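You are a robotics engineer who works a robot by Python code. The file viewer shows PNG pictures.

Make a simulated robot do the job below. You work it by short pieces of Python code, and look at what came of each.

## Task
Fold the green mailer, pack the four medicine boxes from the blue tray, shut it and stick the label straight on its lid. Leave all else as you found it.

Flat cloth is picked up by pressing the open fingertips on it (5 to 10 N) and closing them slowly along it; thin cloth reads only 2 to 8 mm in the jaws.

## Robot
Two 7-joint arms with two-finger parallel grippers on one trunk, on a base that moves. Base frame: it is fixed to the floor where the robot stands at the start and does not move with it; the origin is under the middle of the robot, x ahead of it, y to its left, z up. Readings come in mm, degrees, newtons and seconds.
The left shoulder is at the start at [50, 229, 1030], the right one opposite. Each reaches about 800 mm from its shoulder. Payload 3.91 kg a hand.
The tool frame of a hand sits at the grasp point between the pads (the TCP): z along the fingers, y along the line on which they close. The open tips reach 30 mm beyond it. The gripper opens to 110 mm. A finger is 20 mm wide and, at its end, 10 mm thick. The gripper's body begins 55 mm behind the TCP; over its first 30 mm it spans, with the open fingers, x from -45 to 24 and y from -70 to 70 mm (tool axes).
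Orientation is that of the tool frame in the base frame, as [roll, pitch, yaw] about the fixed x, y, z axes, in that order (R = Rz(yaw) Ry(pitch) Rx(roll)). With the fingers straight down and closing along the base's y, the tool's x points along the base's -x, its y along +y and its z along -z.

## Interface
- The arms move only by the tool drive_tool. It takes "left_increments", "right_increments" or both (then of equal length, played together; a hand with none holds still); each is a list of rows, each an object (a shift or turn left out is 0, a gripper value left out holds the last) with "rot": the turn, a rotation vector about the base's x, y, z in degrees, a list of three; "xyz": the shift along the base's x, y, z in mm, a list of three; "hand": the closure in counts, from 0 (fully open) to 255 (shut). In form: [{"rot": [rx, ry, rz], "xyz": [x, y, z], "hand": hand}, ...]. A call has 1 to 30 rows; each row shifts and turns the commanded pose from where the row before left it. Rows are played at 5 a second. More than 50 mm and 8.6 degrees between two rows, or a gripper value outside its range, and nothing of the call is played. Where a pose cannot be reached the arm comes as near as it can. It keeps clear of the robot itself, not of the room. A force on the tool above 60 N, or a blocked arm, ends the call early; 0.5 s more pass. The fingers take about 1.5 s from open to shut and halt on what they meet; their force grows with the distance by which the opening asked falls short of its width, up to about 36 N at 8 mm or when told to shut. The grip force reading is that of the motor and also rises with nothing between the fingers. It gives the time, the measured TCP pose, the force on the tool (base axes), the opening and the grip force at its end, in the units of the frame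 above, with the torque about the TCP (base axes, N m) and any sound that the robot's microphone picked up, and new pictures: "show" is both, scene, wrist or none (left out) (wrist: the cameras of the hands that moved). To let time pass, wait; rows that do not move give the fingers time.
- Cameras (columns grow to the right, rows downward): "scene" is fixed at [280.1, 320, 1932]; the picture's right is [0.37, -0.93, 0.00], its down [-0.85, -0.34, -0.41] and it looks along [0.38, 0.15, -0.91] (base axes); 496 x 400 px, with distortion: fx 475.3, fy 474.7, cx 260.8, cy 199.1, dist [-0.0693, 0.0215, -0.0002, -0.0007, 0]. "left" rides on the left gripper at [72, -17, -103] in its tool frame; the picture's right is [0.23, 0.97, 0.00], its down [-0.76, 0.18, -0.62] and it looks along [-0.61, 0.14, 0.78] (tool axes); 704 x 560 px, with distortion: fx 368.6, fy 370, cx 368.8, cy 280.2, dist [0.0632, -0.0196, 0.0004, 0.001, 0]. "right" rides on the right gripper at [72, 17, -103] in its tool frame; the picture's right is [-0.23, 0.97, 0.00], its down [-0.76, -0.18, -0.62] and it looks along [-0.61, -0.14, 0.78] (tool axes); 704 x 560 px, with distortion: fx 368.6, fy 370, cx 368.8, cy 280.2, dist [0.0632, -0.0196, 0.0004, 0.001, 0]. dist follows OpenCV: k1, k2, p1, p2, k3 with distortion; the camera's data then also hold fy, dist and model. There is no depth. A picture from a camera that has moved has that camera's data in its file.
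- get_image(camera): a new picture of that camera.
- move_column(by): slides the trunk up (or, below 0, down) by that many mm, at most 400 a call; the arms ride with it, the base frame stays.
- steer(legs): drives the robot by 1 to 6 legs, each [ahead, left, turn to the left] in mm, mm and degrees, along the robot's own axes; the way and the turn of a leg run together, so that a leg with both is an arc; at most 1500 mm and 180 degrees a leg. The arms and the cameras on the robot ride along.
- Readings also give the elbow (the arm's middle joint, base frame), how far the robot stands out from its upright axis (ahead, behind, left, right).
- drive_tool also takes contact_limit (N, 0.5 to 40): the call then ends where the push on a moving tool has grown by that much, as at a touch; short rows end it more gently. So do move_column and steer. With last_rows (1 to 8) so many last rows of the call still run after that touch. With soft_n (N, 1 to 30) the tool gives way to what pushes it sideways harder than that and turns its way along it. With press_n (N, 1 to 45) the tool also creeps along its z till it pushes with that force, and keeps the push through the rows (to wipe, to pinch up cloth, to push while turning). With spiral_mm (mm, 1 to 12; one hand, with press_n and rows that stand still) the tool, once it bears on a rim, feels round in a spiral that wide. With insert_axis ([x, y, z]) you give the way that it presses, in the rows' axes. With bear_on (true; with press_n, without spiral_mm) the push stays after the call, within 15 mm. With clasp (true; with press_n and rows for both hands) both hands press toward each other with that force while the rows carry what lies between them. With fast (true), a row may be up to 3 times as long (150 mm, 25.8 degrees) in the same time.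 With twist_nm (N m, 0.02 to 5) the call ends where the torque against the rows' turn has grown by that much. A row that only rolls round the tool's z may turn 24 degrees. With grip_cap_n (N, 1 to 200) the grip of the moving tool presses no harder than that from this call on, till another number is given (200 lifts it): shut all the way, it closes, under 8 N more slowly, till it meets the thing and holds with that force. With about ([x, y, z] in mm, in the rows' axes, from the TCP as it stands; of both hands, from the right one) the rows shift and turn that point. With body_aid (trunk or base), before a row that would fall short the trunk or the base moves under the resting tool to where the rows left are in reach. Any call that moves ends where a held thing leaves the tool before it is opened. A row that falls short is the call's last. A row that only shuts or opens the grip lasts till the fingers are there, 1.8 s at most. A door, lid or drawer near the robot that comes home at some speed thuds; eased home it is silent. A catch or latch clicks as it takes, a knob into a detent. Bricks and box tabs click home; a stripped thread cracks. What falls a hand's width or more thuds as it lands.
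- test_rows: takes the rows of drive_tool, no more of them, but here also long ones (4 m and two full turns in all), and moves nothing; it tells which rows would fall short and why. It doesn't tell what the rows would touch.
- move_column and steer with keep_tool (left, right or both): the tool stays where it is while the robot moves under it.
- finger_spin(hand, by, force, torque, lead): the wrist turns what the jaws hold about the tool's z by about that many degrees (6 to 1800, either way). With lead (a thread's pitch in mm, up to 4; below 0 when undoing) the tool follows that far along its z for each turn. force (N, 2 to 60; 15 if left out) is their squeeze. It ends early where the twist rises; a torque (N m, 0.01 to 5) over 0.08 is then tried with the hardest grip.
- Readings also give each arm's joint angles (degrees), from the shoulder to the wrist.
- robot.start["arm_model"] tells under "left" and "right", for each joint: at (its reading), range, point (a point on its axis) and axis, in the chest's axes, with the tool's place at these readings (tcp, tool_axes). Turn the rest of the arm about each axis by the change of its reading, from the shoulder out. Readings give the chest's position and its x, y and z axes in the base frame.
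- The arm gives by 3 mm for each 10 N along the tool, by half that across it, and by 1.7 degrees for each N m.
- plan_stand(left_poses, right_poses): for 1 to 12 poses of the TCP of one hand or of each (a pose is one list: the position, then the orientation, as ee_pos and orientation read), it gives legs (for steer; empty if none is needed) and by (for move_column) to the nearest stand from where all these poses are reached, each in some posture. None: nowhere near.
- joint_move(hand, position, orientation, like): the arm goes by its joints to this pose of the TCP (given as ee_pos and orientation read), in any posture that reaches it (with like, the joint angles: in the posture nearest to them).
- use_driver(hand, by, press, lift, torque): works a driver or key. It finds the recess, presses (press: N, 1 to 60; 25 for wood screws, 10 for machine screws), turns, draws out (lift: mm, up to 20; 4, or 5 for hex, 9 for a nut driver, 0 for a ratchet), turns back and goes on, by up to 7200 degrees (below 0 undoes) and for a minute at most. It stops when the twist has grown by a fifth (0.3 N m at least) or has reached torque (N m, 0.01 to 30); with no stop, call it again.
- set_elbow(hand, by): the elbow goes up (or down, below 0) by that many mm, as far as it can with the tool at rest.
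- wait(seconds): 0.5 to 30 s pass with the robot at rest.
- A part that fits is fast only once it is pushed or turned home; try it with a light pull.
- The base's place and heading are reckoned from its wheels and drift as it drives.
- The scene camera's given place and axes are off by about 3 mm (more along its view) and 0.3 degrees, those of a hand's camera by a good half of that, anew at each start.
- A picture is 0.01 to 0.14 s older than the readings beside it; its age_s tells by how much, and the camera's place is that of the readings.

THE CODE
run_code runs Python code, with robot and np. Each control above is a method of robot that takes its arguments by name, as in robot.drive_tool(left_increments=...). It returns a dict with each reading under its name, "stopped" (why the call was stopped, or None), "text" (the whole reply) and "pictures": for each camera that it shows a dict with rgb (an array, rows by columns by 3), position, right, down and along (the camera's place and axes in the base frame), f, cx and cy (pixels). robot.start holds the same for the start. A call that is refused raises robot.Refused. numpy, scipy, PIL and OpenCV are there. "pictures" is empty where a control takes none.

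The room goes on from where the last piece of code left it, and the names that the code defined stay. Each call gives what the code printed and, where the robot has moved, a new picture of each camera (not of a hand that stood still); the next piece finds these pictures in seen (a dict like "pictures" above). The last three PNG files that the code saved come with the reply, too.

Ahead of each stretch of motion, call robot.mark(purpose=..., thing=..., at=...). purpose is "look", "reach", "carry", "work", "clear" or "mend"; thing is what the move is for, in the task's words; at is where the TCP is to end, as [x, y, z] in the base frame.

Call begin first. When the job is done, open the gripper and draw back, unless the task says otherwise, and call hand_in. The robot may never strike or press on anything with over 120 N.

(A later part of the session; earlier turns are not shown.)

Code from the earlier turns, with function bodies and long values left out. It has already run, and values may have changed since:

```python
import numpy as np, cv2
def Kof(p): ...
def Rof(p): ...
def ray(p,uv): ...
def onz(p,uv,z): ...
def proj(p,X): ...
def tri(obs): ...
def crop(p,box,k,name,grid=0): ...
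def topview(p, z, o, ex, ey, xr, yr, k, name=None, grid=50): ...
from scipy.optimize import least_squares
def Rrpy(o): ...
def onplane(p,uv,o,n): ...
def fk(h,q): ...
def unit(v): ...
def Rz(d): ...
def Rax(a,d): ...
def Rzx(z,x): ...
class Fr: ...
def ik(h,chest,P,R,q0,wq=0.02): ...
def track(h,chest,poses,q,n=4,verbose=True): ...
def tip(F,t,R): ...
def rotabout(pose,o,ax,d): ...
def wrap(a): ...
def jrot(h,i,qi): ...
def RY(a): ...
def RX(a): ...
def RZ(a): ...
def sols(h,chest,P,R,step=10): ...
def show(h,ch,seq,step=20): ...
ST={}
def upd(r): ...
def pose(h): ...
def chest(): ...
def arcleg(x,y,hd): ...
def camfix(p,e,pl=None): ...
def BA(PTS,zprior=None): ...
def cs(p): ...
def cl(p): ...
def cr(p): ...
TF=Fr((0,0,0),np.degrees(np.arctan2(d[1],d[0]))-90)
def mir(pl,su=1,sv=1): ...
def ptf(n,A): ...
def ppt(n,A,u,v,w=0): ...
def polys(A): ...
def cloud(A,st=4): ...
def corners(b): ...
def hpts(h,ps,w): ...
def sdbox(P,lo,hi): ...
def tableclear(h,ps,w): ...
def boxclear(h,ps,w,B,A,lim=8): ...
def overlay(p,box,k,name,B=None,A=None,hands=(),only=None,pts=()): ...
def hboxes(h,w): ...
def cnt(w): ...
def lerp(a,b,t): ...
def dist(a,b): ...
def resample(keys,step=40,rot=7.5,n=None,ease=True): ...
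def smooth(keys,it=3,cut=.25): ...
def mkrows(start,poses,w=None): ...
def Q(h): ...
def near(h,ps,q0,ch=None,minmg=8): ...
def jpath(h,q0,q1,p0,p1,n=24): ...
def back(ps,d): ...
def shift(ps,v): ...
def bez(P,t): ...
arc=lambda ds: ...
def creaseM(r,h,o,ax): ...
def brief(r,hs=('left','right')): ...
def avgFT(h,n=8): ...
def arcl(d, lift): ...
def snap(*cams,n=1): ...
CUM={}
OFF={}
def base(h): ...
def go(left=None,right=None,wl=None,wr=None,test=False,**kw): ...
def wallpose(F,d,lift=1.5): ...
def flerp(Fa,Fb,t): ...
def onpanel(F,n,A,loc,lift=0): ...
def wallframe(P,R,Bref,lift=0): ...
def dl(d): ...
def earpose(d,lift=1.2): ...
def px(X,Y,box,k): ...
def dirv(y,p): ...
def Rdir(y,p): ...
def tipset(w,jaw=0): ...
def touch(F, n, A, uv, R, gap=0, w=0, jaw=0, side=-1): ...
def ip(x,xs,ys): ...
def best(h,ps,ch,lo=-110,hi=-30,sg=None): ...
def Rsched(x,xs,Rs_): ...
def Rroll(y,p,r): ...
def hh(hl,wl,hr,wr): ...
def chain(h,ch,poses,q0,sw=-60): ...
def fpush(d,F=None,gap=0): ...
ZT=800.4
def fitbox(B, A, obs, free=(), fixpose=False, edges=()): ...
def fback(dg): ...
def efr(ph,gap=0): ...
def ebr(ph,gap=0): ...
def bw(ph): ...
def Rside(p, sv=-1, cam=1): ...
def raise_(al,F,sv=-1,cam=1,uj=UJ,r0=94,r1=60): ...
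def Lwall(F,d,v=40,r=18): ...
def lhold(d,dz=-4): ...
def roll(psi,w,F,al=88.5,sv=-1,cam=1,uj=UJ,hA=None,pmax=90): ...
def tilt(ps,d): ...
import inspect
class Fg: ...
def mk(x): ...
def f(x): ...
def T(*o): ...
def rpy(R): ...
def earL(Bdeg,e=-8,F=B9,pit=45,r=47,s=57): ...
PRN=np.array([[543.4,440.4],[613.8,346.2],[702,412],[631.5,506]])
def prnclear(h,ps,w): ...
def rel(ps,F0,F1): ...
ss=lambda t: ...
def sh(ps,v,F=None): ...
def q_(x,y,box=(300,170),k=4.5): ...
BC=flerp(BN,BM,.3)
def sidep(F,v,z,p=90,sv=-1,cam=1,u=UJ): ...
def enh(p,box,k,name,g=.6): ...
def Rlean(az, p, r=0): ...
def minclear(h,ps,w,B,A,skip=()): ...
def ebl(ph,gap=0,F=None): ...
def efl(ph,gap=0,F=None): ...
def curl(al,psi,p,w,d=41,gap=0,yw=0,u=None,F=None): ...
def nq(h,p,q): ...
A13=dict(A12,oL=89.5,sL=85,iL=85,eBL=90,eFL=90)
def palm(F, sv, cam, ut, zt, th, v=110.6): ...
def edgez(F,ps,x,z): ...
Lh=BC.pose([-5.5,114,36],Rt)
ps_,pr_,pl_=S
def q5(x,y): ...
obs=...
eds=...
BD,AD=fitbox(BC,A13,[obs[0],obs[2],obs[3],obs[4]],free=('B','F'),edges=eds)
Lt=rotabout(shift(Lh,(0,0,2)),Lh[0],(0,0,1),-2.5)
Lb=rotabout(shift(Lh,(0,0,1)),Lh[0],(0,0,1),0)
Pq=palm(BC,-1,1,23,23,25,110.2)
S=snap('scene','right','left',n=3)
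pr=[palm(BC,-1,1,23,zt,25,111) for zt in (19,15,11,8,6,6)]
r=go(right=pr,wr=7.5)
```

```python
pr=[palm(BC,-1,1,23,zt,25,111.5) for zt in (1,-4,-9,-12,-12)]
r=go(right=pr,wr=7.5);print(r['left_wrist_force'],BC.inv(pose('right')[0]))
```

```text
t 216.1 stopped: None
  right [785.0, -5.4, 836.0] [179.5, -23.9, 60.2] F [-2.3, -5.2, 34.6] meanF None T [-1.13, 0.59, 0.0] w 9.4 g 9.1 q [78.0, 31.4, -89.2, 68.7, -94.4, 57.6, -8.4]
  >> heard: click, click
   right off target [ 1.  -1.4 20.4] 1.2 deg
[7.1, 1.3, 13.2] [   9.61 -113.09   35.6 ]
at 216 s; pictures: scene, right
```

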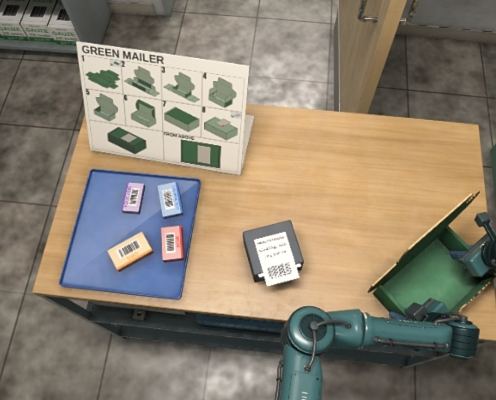

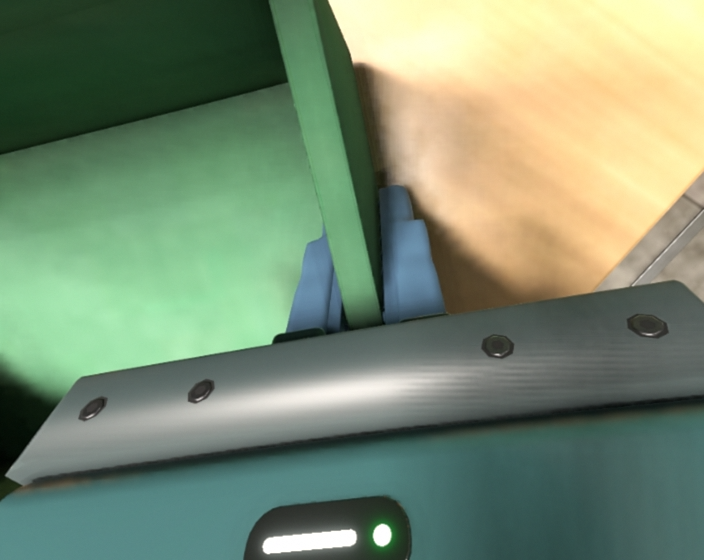

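```python
Sc=snap('scene',n=8)
crop(Sc,(95,170,205,285),9,'a.png',grid=10)
crop(Sc,(70,35,260,180),5.5,'b.png')
print(chest().o,chest().yaw if hasattr(chest(),'yaw') else chest().R, [l for l in r['text'].split('\n') if l.startswith(('robot x','stands out','trunk'))])
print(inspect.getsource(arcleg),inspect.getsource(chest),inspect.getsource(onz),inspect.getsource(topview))
```

```text
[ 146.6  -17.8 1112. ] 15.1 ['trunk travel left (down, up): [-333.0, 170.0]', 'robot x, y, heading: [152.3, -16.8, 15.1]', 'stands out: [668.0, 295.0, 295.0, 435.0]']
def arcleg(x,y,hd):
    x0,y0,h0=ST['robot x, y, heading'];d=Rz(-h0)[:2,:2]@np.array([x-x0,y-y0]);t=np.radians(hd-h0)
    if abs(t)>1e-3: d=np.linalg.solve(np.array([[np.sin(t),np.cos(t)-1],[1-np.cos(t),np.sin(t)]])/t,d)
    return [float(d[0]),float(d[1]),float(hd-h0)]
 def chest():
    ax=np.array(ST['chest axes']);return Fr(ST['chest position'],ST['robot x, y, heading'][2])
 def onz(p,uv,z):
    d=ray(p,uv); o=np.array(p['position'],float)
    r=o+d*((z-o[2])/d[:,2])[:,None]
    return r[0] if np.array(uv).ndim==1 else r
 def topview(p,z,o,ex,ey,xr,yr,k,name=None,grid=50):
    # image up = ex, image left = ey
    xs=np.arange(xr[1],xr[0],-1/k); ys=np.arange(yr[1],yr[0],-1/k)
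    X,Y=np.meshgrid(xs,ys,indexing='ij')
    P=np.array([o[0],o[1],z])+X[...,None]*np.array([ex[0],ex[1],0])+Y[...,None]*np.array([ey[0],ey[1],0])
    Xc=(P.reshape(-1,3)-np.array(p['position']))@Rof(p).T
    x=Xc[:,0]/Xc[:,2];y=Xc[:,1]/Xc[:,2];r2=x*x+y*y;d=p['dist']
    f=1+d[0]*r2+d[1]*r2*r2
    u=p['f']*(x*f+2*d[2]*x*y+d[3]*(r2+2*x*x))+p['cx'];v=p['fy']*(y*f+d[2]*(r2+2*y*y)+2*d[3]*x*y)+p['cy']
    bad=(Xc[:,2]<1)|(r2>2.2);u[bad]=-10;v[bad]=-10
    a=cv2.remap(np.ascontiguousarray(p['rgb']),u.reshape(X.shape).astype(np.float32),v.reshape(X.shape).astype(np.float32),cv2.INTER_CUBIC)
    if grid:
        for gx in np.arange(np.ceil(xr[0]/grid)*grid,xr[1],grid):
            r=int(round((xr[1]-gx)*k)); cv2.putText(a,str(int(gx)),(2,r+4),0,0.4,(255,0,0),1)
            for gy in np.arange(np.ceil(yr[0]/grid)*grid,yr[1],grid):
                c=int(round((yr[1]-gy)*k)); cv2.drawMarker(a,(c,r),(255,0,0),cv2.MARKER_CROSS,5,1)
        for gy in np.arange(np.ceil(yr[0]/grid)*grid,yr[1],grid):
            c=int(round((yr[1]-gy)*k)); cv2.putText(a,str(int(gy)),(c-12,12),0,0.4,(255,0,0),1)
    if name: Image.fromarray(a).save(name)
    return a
at 216 s; pictures: a.png, b.png
```

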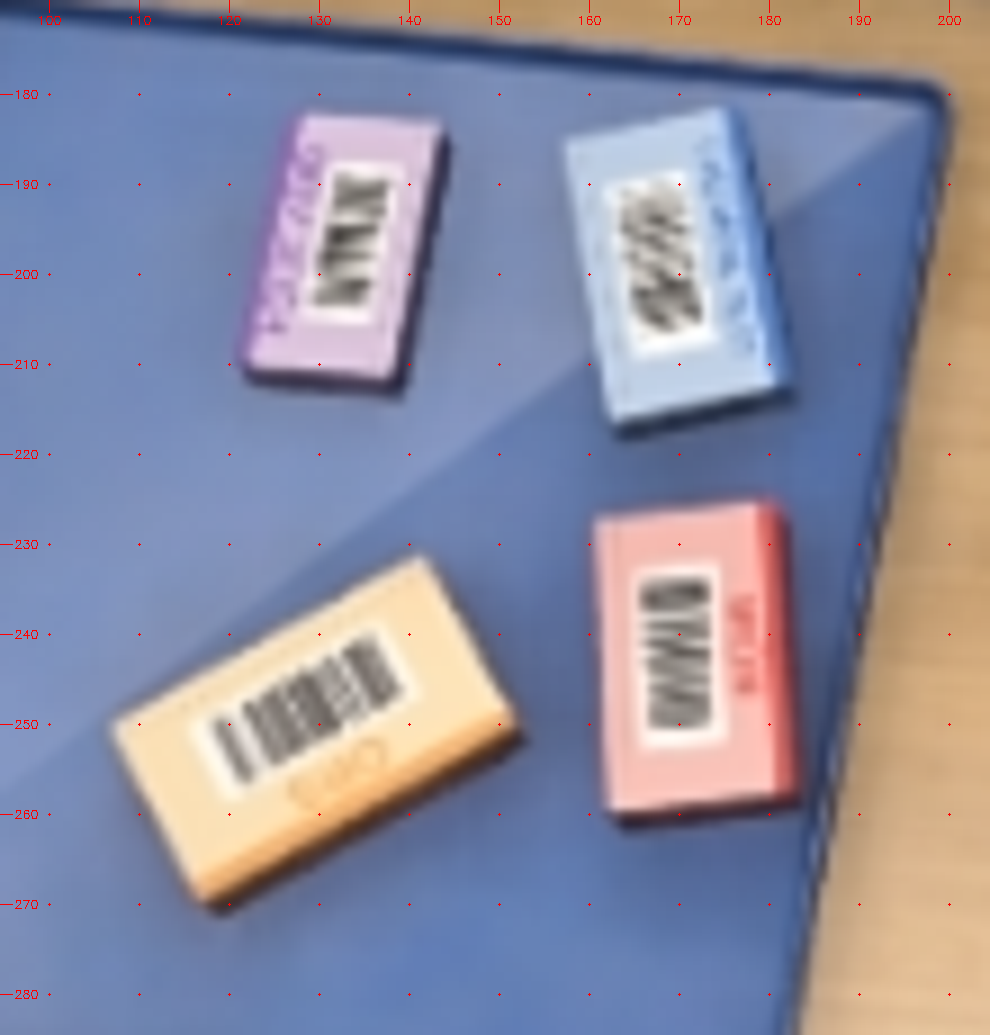

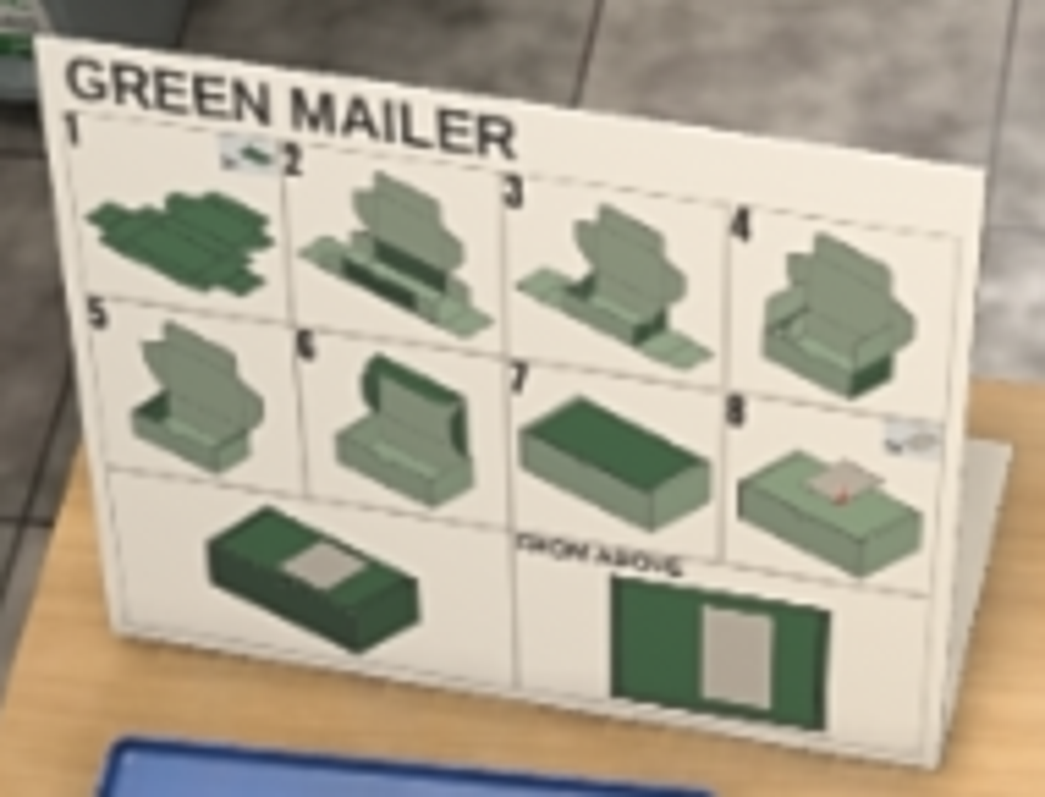

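```python
MP={'purple':[(126.7,182),(143.7,183),(138.2,210.8),(121.2,209.7)],'blue':[(157,185),(176.5,181.2),(182.2,212),(162.3,216.3)],
'red':[(160.5,227),(181.7,225),(183.3,257.3),(162.2,259.5)],'orange':[(141.3,231.2),(151.8,249.5),(117,269.3),(106.7,249.8)]}
def rect(W):
    l=(W[0]+W[1]-W[2]-W[3])/2;w=(W[0]+W[3]-W[1]-W[2])/2
    yw=np.degrees(np.arctan2(l[1],l[0]));yw2=np.degrees(np.arctan2(w[1],w[0]))-90
    return dict(c=W.mean(0),L=np.linalg.norm(l),W=np.linalg.norm(w),yaw=yw+.3*float(wrap([yw2-yw])[0]))
MB={k:rect(onz(Sc,np.array(v),822)) for k,v in MP.items()}
for k,m in MB.items(): print(k,m['c'].round(0),TF.inv(m['c']).round(0),round(m['L']),round(m['W']),round(m['yaw'],1),round(m['yaw']-15.54,1))
print([TF.inv(onz(Sc,q,815)).round(0) for q in ((200,179),(183,298),(91,169),(60,287))])
def gR(yaw,tl=0): return Rz(yaw)@Rax((0,1,0),-tl)@Rzx((0,0,-1.),(-1,0,0))
print(gR(0,20).round(2))
for a,b,hd,cz in ((190,200,0,1112),(200,230,0,1112),(200,200,0,1050),(200,230,0,1050),(200,200,-10,1050),(190,260,0,1050)):
    c=Fr(TF.p((a-5.5,b,0))*[1,1,0]+[0,0,cz],15.54+hd);BP=Fr(TF.p((655,15,0))*[1,1,0]+[0,0,ZT],15.54)
    print((a,b,hd,cz))
    for tl in (0,15):
        o=[best('left',(m['c']*[1,1,0]+[0,0,836],gR(m['yaw'],tl)),c,sg=-1) for m in MB.values()]+[best('left',(BP.p((0,v,z)),gR(15.54,tl)),c,sg=-1) for v,z in((45,36),(-45,36),(-45,125))]
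        print('  ',tl,[None if x is None else (int(x[0][3]),x[1]) for x in o])
```

```text
purple [632. 812. 822.] [826. 614. 822.] 79 45 17.4 1.9
blue [661. 721. 822.] [830. 517. 822.] 90 51 34.8 19.2
red [557. 664. 822.] [715. 490. 822.] 85 52 28.2 12.6
orange [500. 752. 822.] [684. 591. 822.] 94 58 -36.6 -52.1
[array([896., 449., 815.]), array([582., 441., 815.]), array([896., 744., 815.]), array([575., 741., 815.])]
[[-0.94  0.    0.34]
 [ 0.    1.    0.  ]
 [-0.34  0.   -0.94]]
(190, 200, 0, 1112)
   0 [None, (19, 17), (80, 39), (82, 39), (52, 8), None, None]
   15 [(44, 42), (54, 47), (94, 43), (86, 46), (67, 12), None, None]
(200, 230, 0, 1112)
   0 [(19, 17), (34, 32), (84, 39), (88, 40), (45, 2), None, None]
   15 [(54, 48), (60, 46), (98, 42), (92, 46), (61, 6), None, None]
(200, 200, 0, 1050)
   0 [(12, 10), (36, 33), (86, 34), (88, 34), (58, 10), None, None]
   15 [(53, 45), (62, 44), (99, 41), (91, 40), (72, 13), None, None]
(200, 230, 0, 1050)
   0 [(27, 25), (39, 34), (86, 34), (90, 34), (48, 3), None, None]
   15 [(57, 45), (63, 43), (100, 41), (94, 41), (64, 7), None, None]
(200, 200, -10, 1050)
   0 [(46, 31), (56, 32), (96, 35), (96, 27), (72, 25), (44, 4), (42, 3)]
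   15 [(67, 42), (75, 42), (108, 35), (99, 44), (84, 26), (58, 8), (58, 7)]
(190, 260, 0, 1050)
   0 [(24, 22), (33, 31), (84, 34), (90, 34), None, None, None]
   15 [(56, 45), (59, 43), (97, 42), (95, 41), None, None, None]
at 216 s; pictures: none, as the robot has not moved
```

```python
def flap(F,sv,lam,ph,cam=1,io=35,x=95,d=42,Bw=87.5):
    # pinch on a dust flap; lam: lid above the level; cam=+1: camera on the lid's outer side
    n='dL' if sv>0 else 'dR';A={'B':Bw,'lid':180-Bw-lam,n:ph};Rp,t=ptf(n,A);c,s_=np.cos(np.radians(io)),np.sin(np.radians(io))
    R=Rp@Rzx((-c,-sv*s_,0),(cam*s_,-cam*sv*c,0));return F.pose(ppt(n,A,146.5+x,sv*(105+d),0)-30*R[:,2],R)
LC=np.array([[528.6,403.4,874.6],[574.5,342.3,874.0]]);lyaw=np.degrees(np.arctan2(*(LC[0]-LC[1])[1::-1]))-90;print(lyaw)
def hor(P,yaw,p,roll_): return np.array(P,float),Rdir(yaw,p)@Rz(roll_)
def mg(h,ps,c):
    x=best(h,ps,c,sg=-1 if h=='left' else 1);return -1 if x is None else x[1]
def poses(BP):
    P={}
    P['pick']=[('left',(m['c']*[1,1,0]+[0,0,836],gR(m['yaw'],12))) for m in MB.values()]
    P['put']=[('left',(BP.p((0,v,z)),gR(BP.yaw,12))) for v,z in((45,36),(-45,36),(-45,125))]
    for cam in (1,-1):
        for h,sv in (('left',1),('right',-1)): P['f%s%d'%(h[0],cam)]=[(h,flap(BP,sv,l,p,cam)) for l,p in ((87.5,0),(80,97),(38,97))]
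    P['labR']=[('right',hor(LC.mean(0),lyaw,5,90)),('right',hor(BP.p((-70,-15,92)),BP.yaw,15,90))]
    P['labL']=[('left',hor(LC.mean(0),lyaw,5,90)),('left',hor(BP.p((-70,-15,92)),BP.yaw,15,90))]
    return P
import time;t0=time.time()
for a,b,hd,cz,by in ((170,160,-15,1080,0),(170,200,-15,1080,0),(170,160,-15,1080,-12),(150,160,-22,1080,-10),(150,200,-22,1080,-10),(190,160,-8,1080,0),(170,130,-15,1080,-8)):
    c=Fr(TF.p((a-5.5,b,0))*[1,1,0]+[0,0,cz],15.54+hd);BP=Fr(TF.p((660,15,0))*[1,1,0]+[0,0,ZT],15.54+by)
    print((a,b,hd,cz,by),{k:[mg(h,p,c) for h,p in v] for k,v in poses(BP).items()})
print(time.time()-t0)
```

```text
36.914882545927796
(170, 160, -15, 1080, 0) {'pick': [46, 45, 38, 49], 'put': [38, 22, 22], 'fl1': [34, 23, 20], 'fr1': [22, 32, 17], 'fl-1': [49, 23, 20], 'fr-1': [22, 32, 17], 'labR': [15, 33], 'labL': [-1, -1]}
(170, 200, -15, 1080, 0) {'pick': [47, 44, 37, 47], 'put': [31, 13, 13], 'fl1': [31, 22, 18], 'fr1': [-1, 32, 17], 'fl-1': [50, 22, 18], 'fr-1': [-1, 32, 17], 'labR': [19, 36], 'labL': [-1, -1]}
(170, 160, -15, 1080, -12) {'pick': [46, 45, 38, 49], 'put': [40, 24, 24], 'fl1': [41, 30, 20], 'fr1': [38, 29, 17], 'fl-1': [41, 30, 20], 'fr-1': [38, 29, 17], 'labR': [15, 40], 'labL': [-1, -1]}
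(150, 160, -22, 1080, -10) {'pick': [45, 45, 41, 46], 'put': [40, 33, 33], 'fl1': [42, 27, 18], 'fr1': [18, 40, 23], 'fl-1': [42, 27, 18], 'fr-1': [18, 40, 23], 'labR': [17, 51], 'labL': [-1, -1]}
(150, 200, -22, 1080, -10) {'pick': [47, 45, 37, 47], 'put': [40, 26, 26], 'fl1': [43, 31, 25], 'fr1': [-1, 40, 18], 'fl-1': [43, 31, 25], 'fr-1': [-1, 40, 18], 'labR': [22, 54], 'labL': [-1, -1]}
(190, 160, -8, 1080, 0) {'pick': [46, 45, 39, 39], 'put': [30, 12, 13], 'fl1': [34, 23, 20], 'fr1': [31, 21, 10], 'fl-1': [49, 23, 20], 'fr-1': [31, 21, 10], 'labR': [14, 23], 'labL': [-1, -1]}
(170, 130, -15, 1080, -8) {'pick': [38, 45, 39, 49], 'put': [40, 29, 29], 'fl1': [42, 26, 18], 'fr1': [36, 30, 18], 'fl-1': [42, 26, 18], 'fr-1': [36, 30, 18], 'labR': [12, 36], 'labL': [1, -1]}
4.194310188293457
at 216 s; pictures: none, as the robot has not moved
```

```python
BE=Fr(BC.p((3,-1.5,0)),BC.yaw)
x0,y0,h0=ST['robot x, y, heading'];R0f=Fr((x0,y0,0),h0);R1f=Fr(TF.p((165,160,0))*[1,1,0],15.54-17)
BP=Fr(TF.p((668,15,0))*[1,1,0]+[0,0,ZT],15.54-10)
def pre(ps): return rel(ps,R1f,R0f)
Bpre=Fr(pre((BP.o,BP.R))[0]+[0,0,18],BP.yaw-R1f.yaw+h0);print(TF.inv(Bpre.o),Bpre.yaw)
Rg=(pose('right')[0],pr[-1][1]);Lg=(pose('left')[0],Lb[1])
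LV=pre((TF.p((625,500,0))*[1,1,0]+[0,0,975],gR(0,10)))
AC=dict(A13,sL=90,iL=90,sR=90,iR=90,oL=90,oR=90,F=86)
keys=[Lg,sh(Lg,(-22,0,75),BE),(BE.p((-50,190,165)),lerp(Lg,LV,.3)[1]),LV]
pl=[Lg,Lg]+resample(smooth(keys,2),step=47,rot=7)
N=len(pl);Fs=[];pr2=[]
for i in range(N):
    k=ss((i-4)/(N-5));F=flerp(BE,Bpre,k);F=Fr(F.o*[1,1,0]+[0,0,ZT+18*ss((i-4)/3)],F.yaw);Fs.append(F);pr2.append(rel(Rg,BE,F))
pr2[0]=shift(pr2[0],(0,0,-6))
wl=[26]*5+[60]*(N-5)
print(N,[minclear('left',p,w,F,AC)[0] for p,w,F in zip(pl,wl,Fs)],[round(prnclear('left',p,60)) for p in pl],max(dist(a,b)[1] for a,b in zip(pr2,pr2[1:])))
CUM['right']=(pr[-1][0].copy(),pr[-1][1].copy());OFF['right']=[(np.zeros(3),np.zeros(3))]
print(base('left')[0],Lb[0])
go(left=pl,wl=wl,right=pr2,wr=0,test=True)
```

```text
[665.7  -52.61 818.4 ] 22.1
16 [4, 4, 7, 3, 35, 53, 77, 99, 99, 99, 99, 99, 99, 99, 99, 99] [197, 197, 203, 214, 221, 213, 194, 179, 166, 153, 140, 134, 127, 131, 150, 163] 5.197058204357426
[580.23  93.93 837.4 ] [580.23  93.93 837.4 ]
16 rows; every row is in reach
at 216 s; pictures: scene
```

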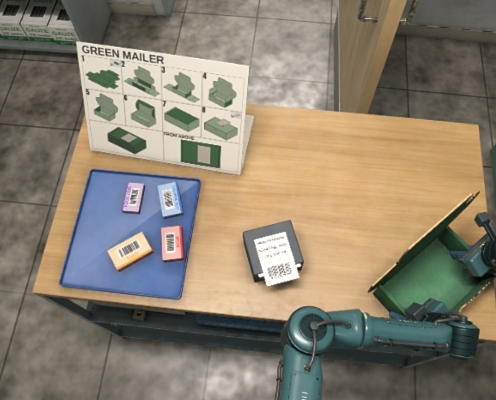

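```python
keys=[Lg,sh(Lg,(-25,0,96),BE),(BE.p((-55,200,170)),lerp(Lg,LV,.3)[1]),LV]
pl=[Lg,Lg]+resample(smooth(keys,2),step=47,rot=7)
N=len(pl);Fs=[];pr2=[]
for i in range(N):
    k=ss((i-4)/(N-5));F=flerp(BE,Bpre,k);F=Fr(F.o*[1,1,0]+[0,0,ZT+18*ss((i-4)/3)],F.yaw);Fs.append(F);pr2.append(rel(Rg,BE,F))
pr2[0]=shift(pr2[0],(0,0,-6));wl=[28]*5+[60]*(N-5)
print(N,[minclear('left',p,w,F,AC) for p,w,F in zip(pl,wl,Fs)][:6])
robot.mark(purpose='carry',thing='green mailer: to its packing place beside the printer',at=[float(x) for x in rel(Rg,BE,BP)[0]])
r=go(left=pl,wl=wl,right=pr2,wr=0)
S=snap('scene','right','left',n=2)
overlay(S[0],(320,160,496,370),4.5,'a.png',Bpre,AC)
```

```text
16 [(4, 'body/iL'), (4, 'body/iL'), (8, 'F-/sL'), (7, 'f-/sL'), (40, 'f-/oL'), (56, 'f-/sL')]
t 220.7 stopped: None
  left [360.8, 514.6, 974.5] [-180.0, 9.8, -163.6] F [0.7, 0.3, -0.4] meanF None T [0.01, 0.02, 0.03] w 59.8 g 0.1 q [102.8, 97.9, -91.4, 117.3, 90.2, -91.8, 20.7]
  right [702.8, 25.6, 853.0] [180.0, -24.6, 22.3] F [-1.1, 0.4, -0.7] meanF None T [-0.07, -0.02, 0.0] w 9.1 g 36.1 q [82.0, 31.1, -94.4, 95.1, -119.8, 69.8, 62.9]
   left off target [-0.5 -1.1 -0.5] 0.3 deg
   right off target [-0.8 -1.2 -1. ] 0.4 deg
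at 221 s; pictures: scene, right, left, a.png
```

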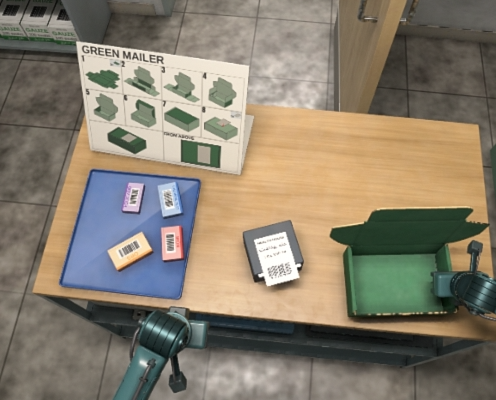

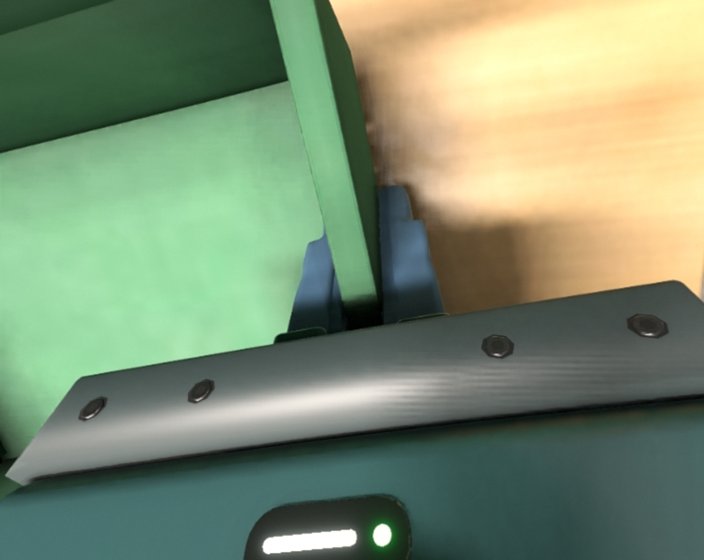

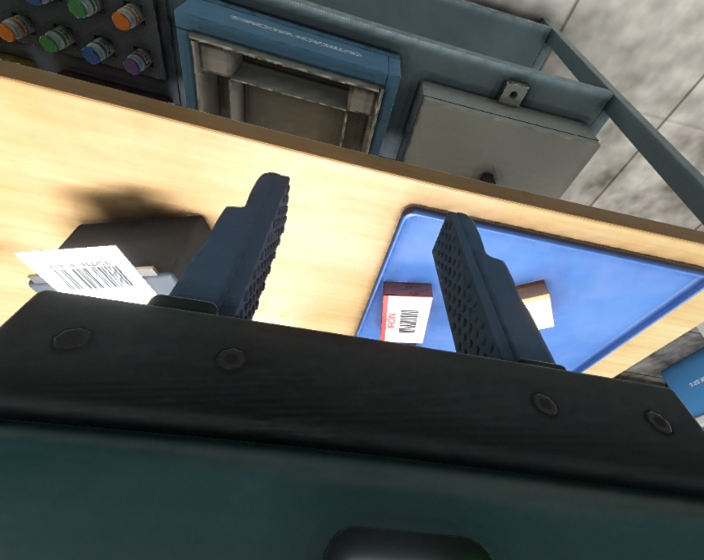

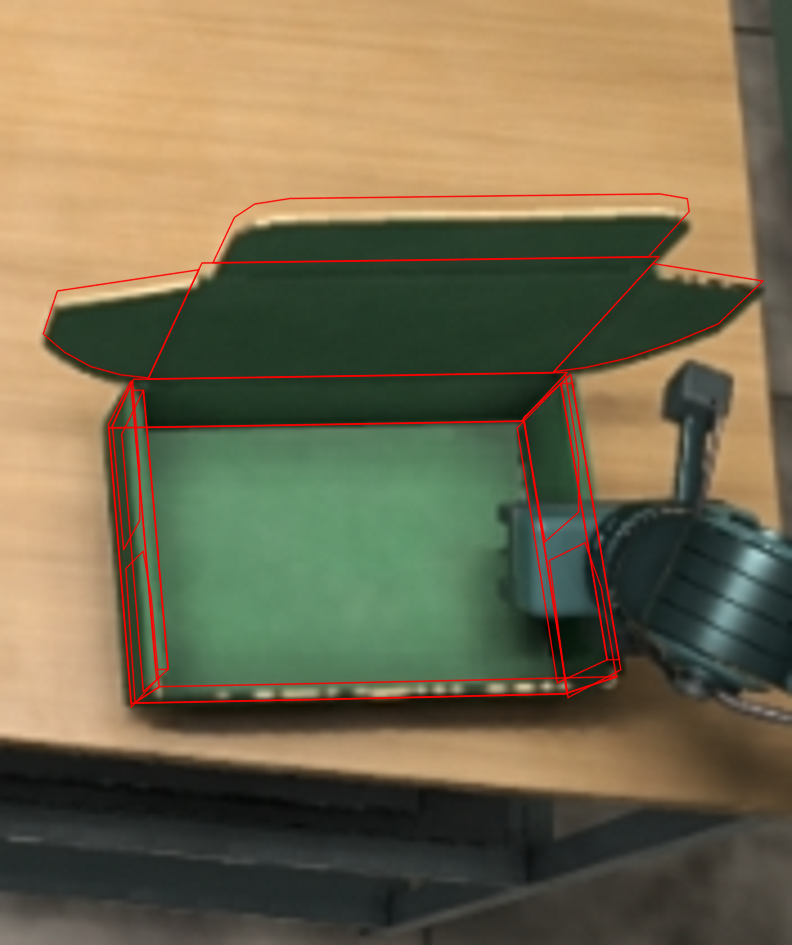

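```python
SV0=S
leg=arcleg(R1f.o[0],R1f.o[1],R1f.yaw);print(leg)
r=upd(robot.steer(legs=[leg]));brief(r);CUM.clear()
print(ST['robot x, y, heading'],R1f.o,R1f.yaw)
S=snap('scene','right','left',n=3)
Bnow=Fr(*(lambda ps:(ps[0],np.degrees(np.arctan2(ps[1][1,0],ps[1][0,0]))))((pose('right')[0]+pose('right')[1]@Rg[1].T@(BE.o-Rg[0]),pose('right')[1]@Rg[1].T@BE.R)))
print(TF.inv(Bnow.o),Bnow.yaw)
overlay(S[0],(280,160,496,370),4.5,'a.png',Bnow,dict(AC,B=89.5),hands=[('right',pose('right'),9),('left',pose('left'),60)])
overlay(S[0],(60,150,280,370),4.5,'b.png',hands=[('left',pose('left'),60)])
```

```text
[-10.42857373639623, 218.69339081780973, -16.560000000000002]
t 223.3 stopped: None
  left [464.6, 650.4, 974.0] [180.0, 9.7, -180.0] F [0.1, 0.6, 0.0] meanF None T [0.03, 0.0, 0.0] w 59.8 g 0.1 q [102.8, 98.0, -91.4, 117.3, 90.2, -91.7, 20.6]
  right [656.5, 83.7, 853.2] [-180.0, -24.7, 6.0] F [-0.5, -0.8, -0.6] meanF None T [-0.08, -0.01, -0.02] w 9.1 g 36.1 q [82.0, 31.1, -94.4, 95.1, -119.7, 69.8, 62.9]
[112.7, 200.9, -1.2] [116.1  198.36   0.  ] -1.4600000000000009
[666.72  15.92 817.64] 6.000000000000003
at 223 s; pictures: scene, right, left, a.png, b.png
```

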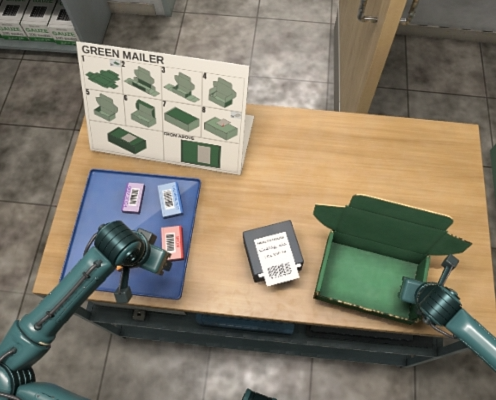

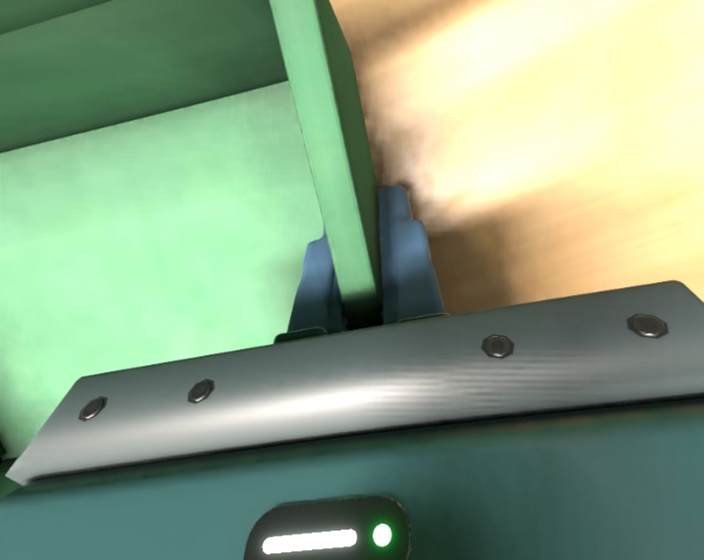

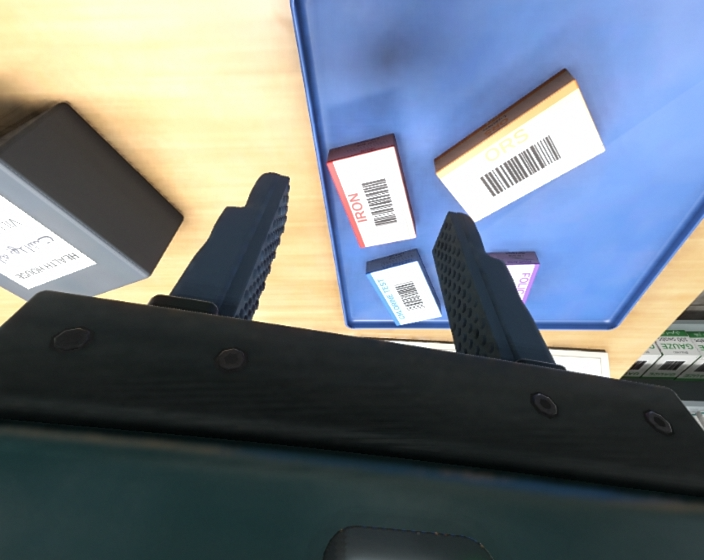

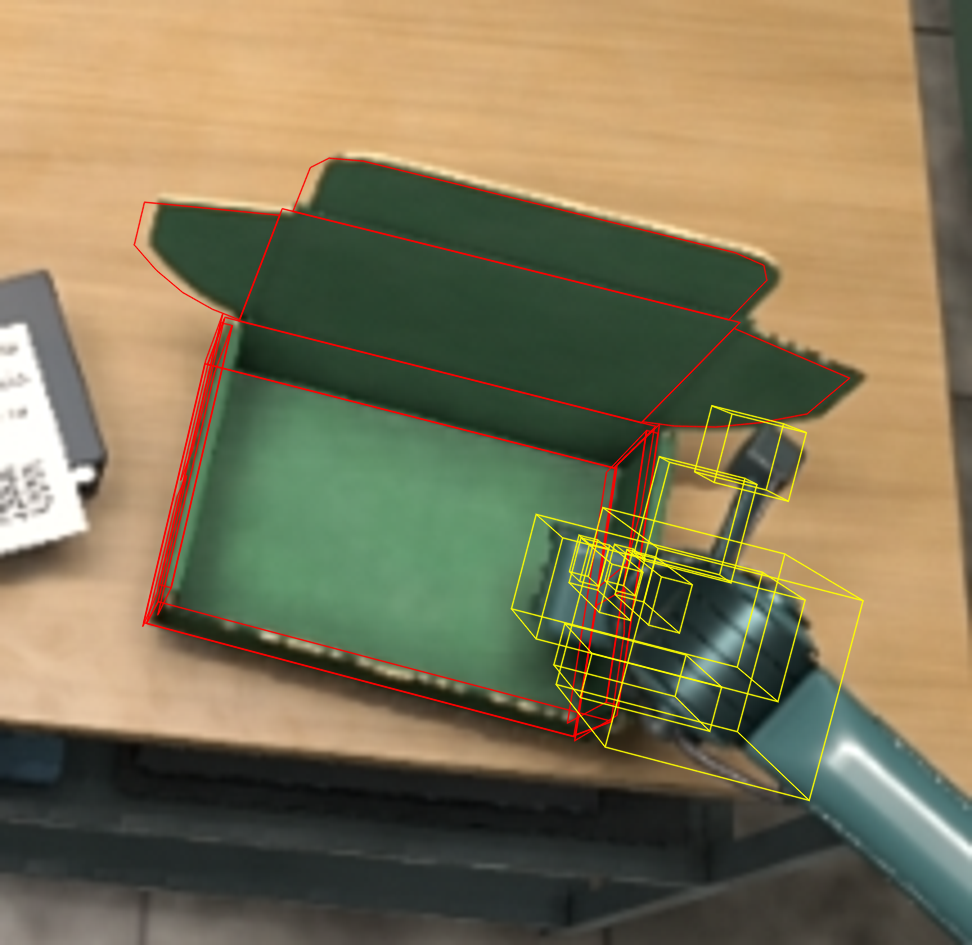

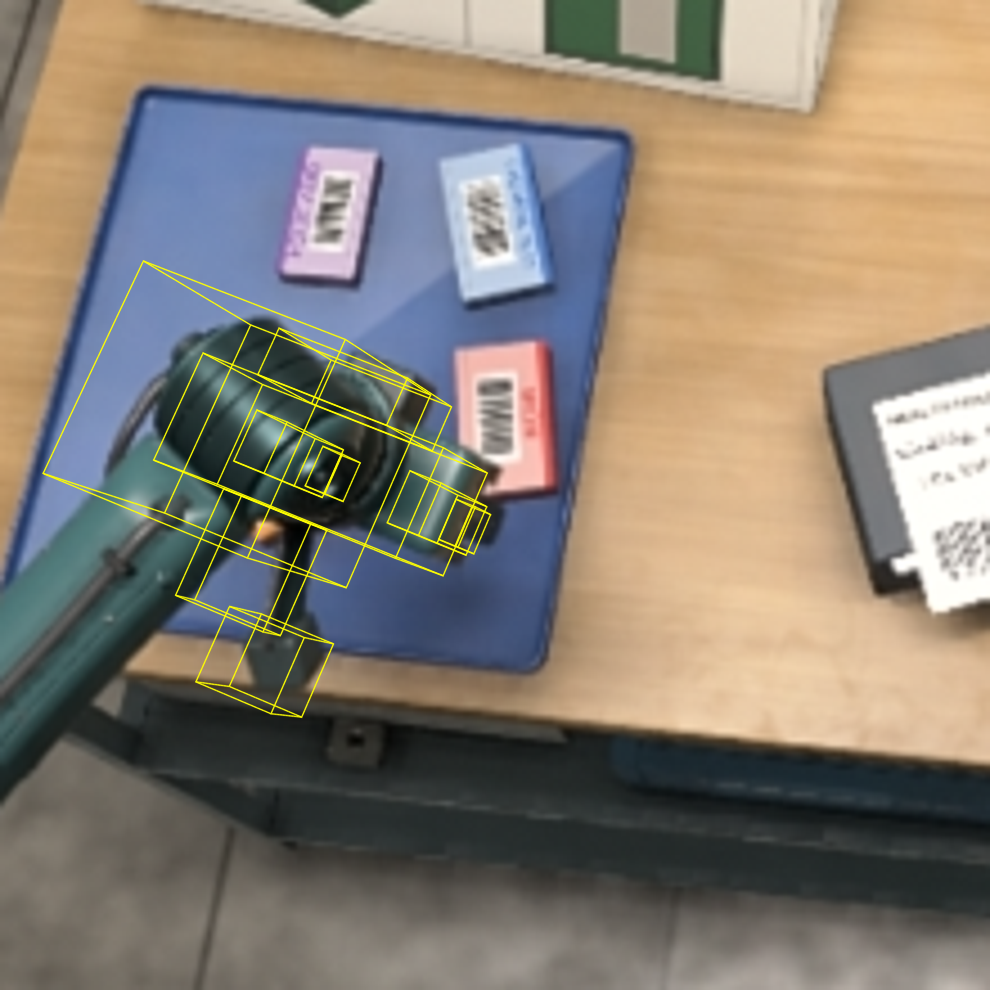

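```python
SV1=S
crop(S[2],(315,120,455,335),4.6,'a.png',grid=20)
crop(S[2],(420,55,620,310),3.9,'b.png',grid=20)
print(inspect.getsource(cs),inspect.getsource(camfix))
```

```text
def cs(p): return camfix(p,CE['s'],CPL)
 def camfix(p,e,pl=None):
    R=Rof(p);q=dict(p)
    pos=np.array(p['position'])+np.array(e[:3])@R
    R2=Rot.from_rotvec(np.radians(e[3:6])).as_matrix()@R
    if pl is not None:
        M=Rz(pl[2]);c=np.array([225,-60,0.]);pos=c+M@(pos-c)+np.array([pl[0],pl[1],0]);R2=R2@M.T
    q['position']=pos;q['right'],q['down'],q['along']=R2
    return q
at 223 s; pictures: a.png, b.png
```

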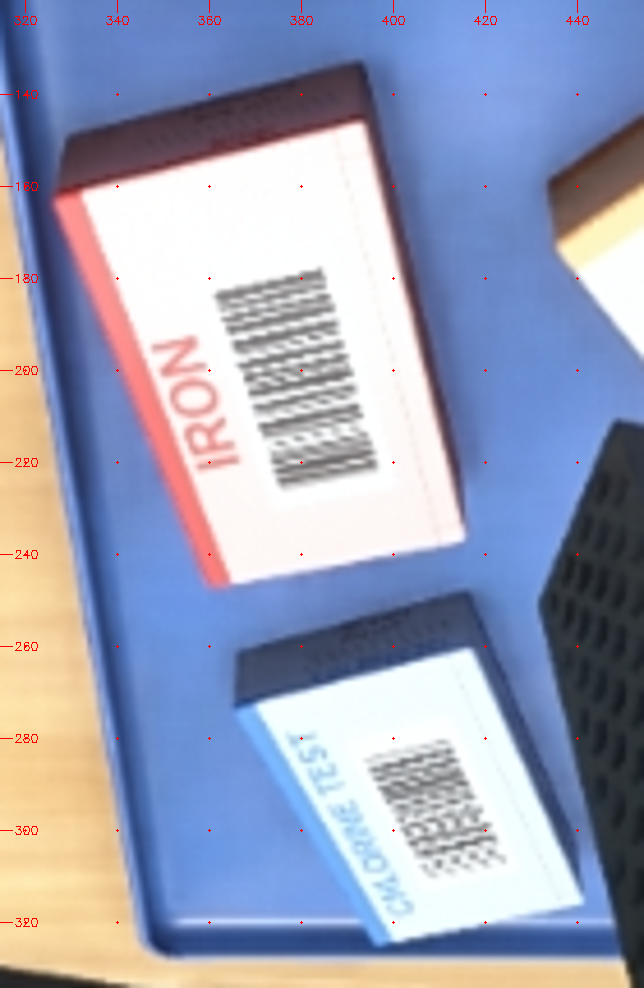

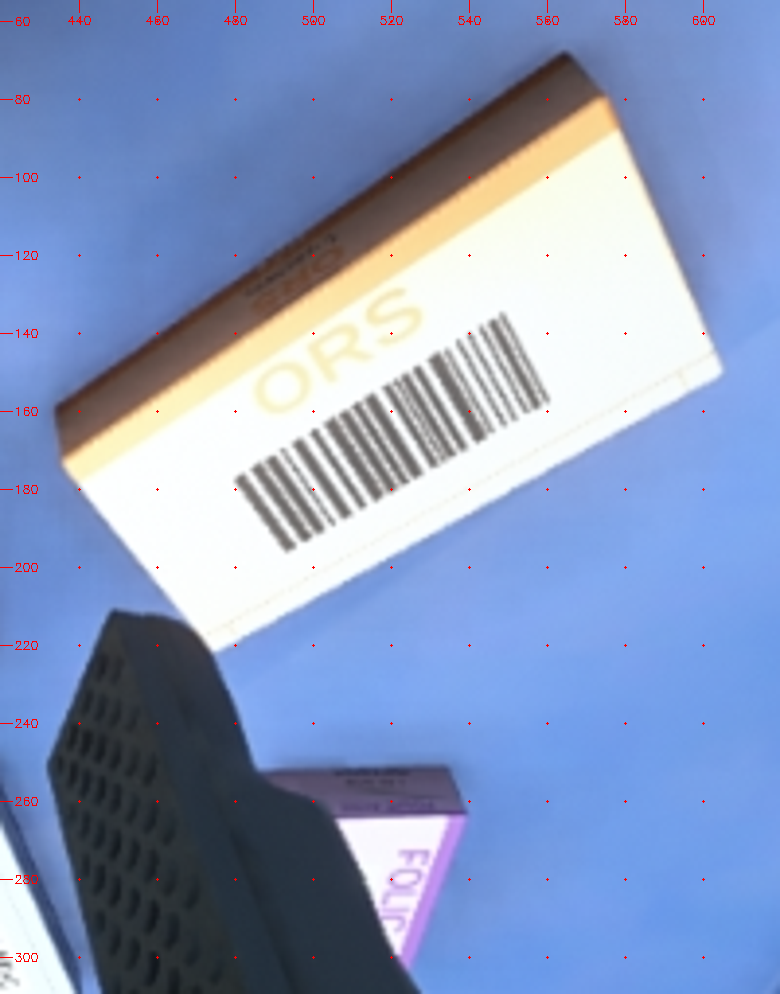

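```python
LP={'red':({2:(326.3,162.5),3:(394,145.3),0:(415.8,237),1:(360.5,247.5)},{2:(330,148.5),3:(393.3,133)}),
'blue':({2:(365.5,273.3),3:(417.5,260.3),0:(441.5,316),1:(397,325.3)},{2:(366,261),3:(416.5,248.3)}),
'orange':({1:(435.5,172.7),2:(574.7,78.8),3:(604.8,150),0:(474.5,222)},{1:(433.8,159.3),2:(565,67.5)}),
'purple':({3:(539.3,263)},{3:(534.3,251)})}
KS=list(MB);SG=np.array([[1,1],[1,-1],[-1,-1],[-1,1]])
cen=np.array([600,450,0.])
def drift(x): return lambda P:cen+(np.array(P)-cen)@Rz(x[2]).T+[x[0],x[1],0]
def undrift(x): return lambda P:cen+(np.array(P)-cen-[x[0],x[1],0])@Rz(x[2])
def cor(b,z): return np.c_[b[:2]+(SG*[b[3]/2,b[4]/2])@Rz(b[2])[:2,:2].T,np.full(4,z)]
# held mailer: same features before and after the drive
pre_=[q_(x,y,(320,160),4.5) for x,y in ((44,343),(763,290),(133,705),(688,222))];post=[q_(x,y,(280,160),4.5) for x,y in ((151,245),(865,377),(152,624),(778,268))];zs=[ZT+18+136,ZT+18+188,ZT+19,ZT+18+272]
H0=(np.array([702.8,25.6,853]),22.3);H1=(np.array([656.5,83.7,853.2]),6.0)
Wp=[H1[0]+Rz(H1[1]-H0[1])@(onz(SV0[0],a,z)-H0[0]) for a,z in zip(pre_,zs)];Wq=[onz(SV1[0],a,z) for a,z in zip(post,zs)]
print(np.round(np.array(Wp)-Wq,1))
def f(x):
    r=[];zf=x[3]
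    for i,k in enumerate(KS):
        b=x[4+6*i:10+6*i];Tp=cor(b,b[5]);Bt=cor(b,zf)
        r.append((proj(Sc,undrift(x)(Tp))-MP[k]).ravel()*1.5)
        for j,q in LP[k][0].items(): r.append(proj(SV1[2],Tp[j])-q)
        for j,q in LP[k][1].items(): r.append(proj(SV1[2],Bt[j])-q)
    r.append((drift(x)(np.array(Wq))-Wp)[:,:2].ravel()*.7)
    return np.concatenate(r)
x0=np.r_[0,0,0,803,np.concatenate([[*MB[k]['c'][:2],MB[k]['yaw'],MB[k]['L'],MB[k]['W'],822] for k in KS])]
o=least_squares(f,x0);print(o.x[:4].round(2),np.abs(o.fun).max().round(1),o.fun.std().round(2));DR=o.x[:3].copy()
MQ={k:o.x[4+6*i:10+6*i] for i,k in enumerate(KS)}
for k in KS: print(k,MQ[k].round(1))
```

```text
[[-0.5  8.5  0.2]
 [ 0.   8.3  0.2]
 [ 0.3  4.6  0.2]
 [-1.3  7.1  0.2]]
[ -2.38   6.72   0.41 801.85] 1.3 0.41
purple [627.9 821.5  17.7  79.3  45.2 817.6]
blue [658.2 728.9  35.3  90.1  51.4 818.7]
red [553.5 670.8  28.6  85.2  49.8 820.3]
orange [495.9 759.  -36.4  95.3  58.  820.3]
at 223 s; pictures: none, as the robot has not moved
```

```python
cs0=cs;dF=drift(DR)
def cs(p):
    q=cs0(p);M=Rz(DR[2]);q['position']=dF(q['position'])
    for k in('right','down','along'): q[k]=M@np.array(q[k])
    return q
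TF0=TF;TF=Fr(dF(TF0.o),TF0.yaw+DR[2]);PRN=dF(np.c_[PRN,np.zeros(4)])[:,:2];LC=dF(LC);lyaw+=DR[2]
Sn=snap('scene',n=4)
topview(SV1[2],802,TF.o,TF.R[:,0],TF.R[:,1],(640,900),(420,560),3.6,'a.png',grid=20)
topview(SV1[2],815,TF.o,TF.R[:,0],TF.R[:,1],(640,900),(420,560),3.6,'b.png',grid=20)
print([TF.inv(c).round(0) for c in cor(MQ['red'],820)],[TF.inv(c).round(0) for c in cor(MQ['blue'],820)])
```

```text
[array([751., 524., 820.]), array([762., 476., 820.]), array([679., 457., 820.]), array([668., 506., 820.])] [array([866., 557., 820.]), array([883., 509., 820.]), array([798., 479., 820.]), array([781., 527., 820.])]
at 223 s; pictures: a.png, b.png
```

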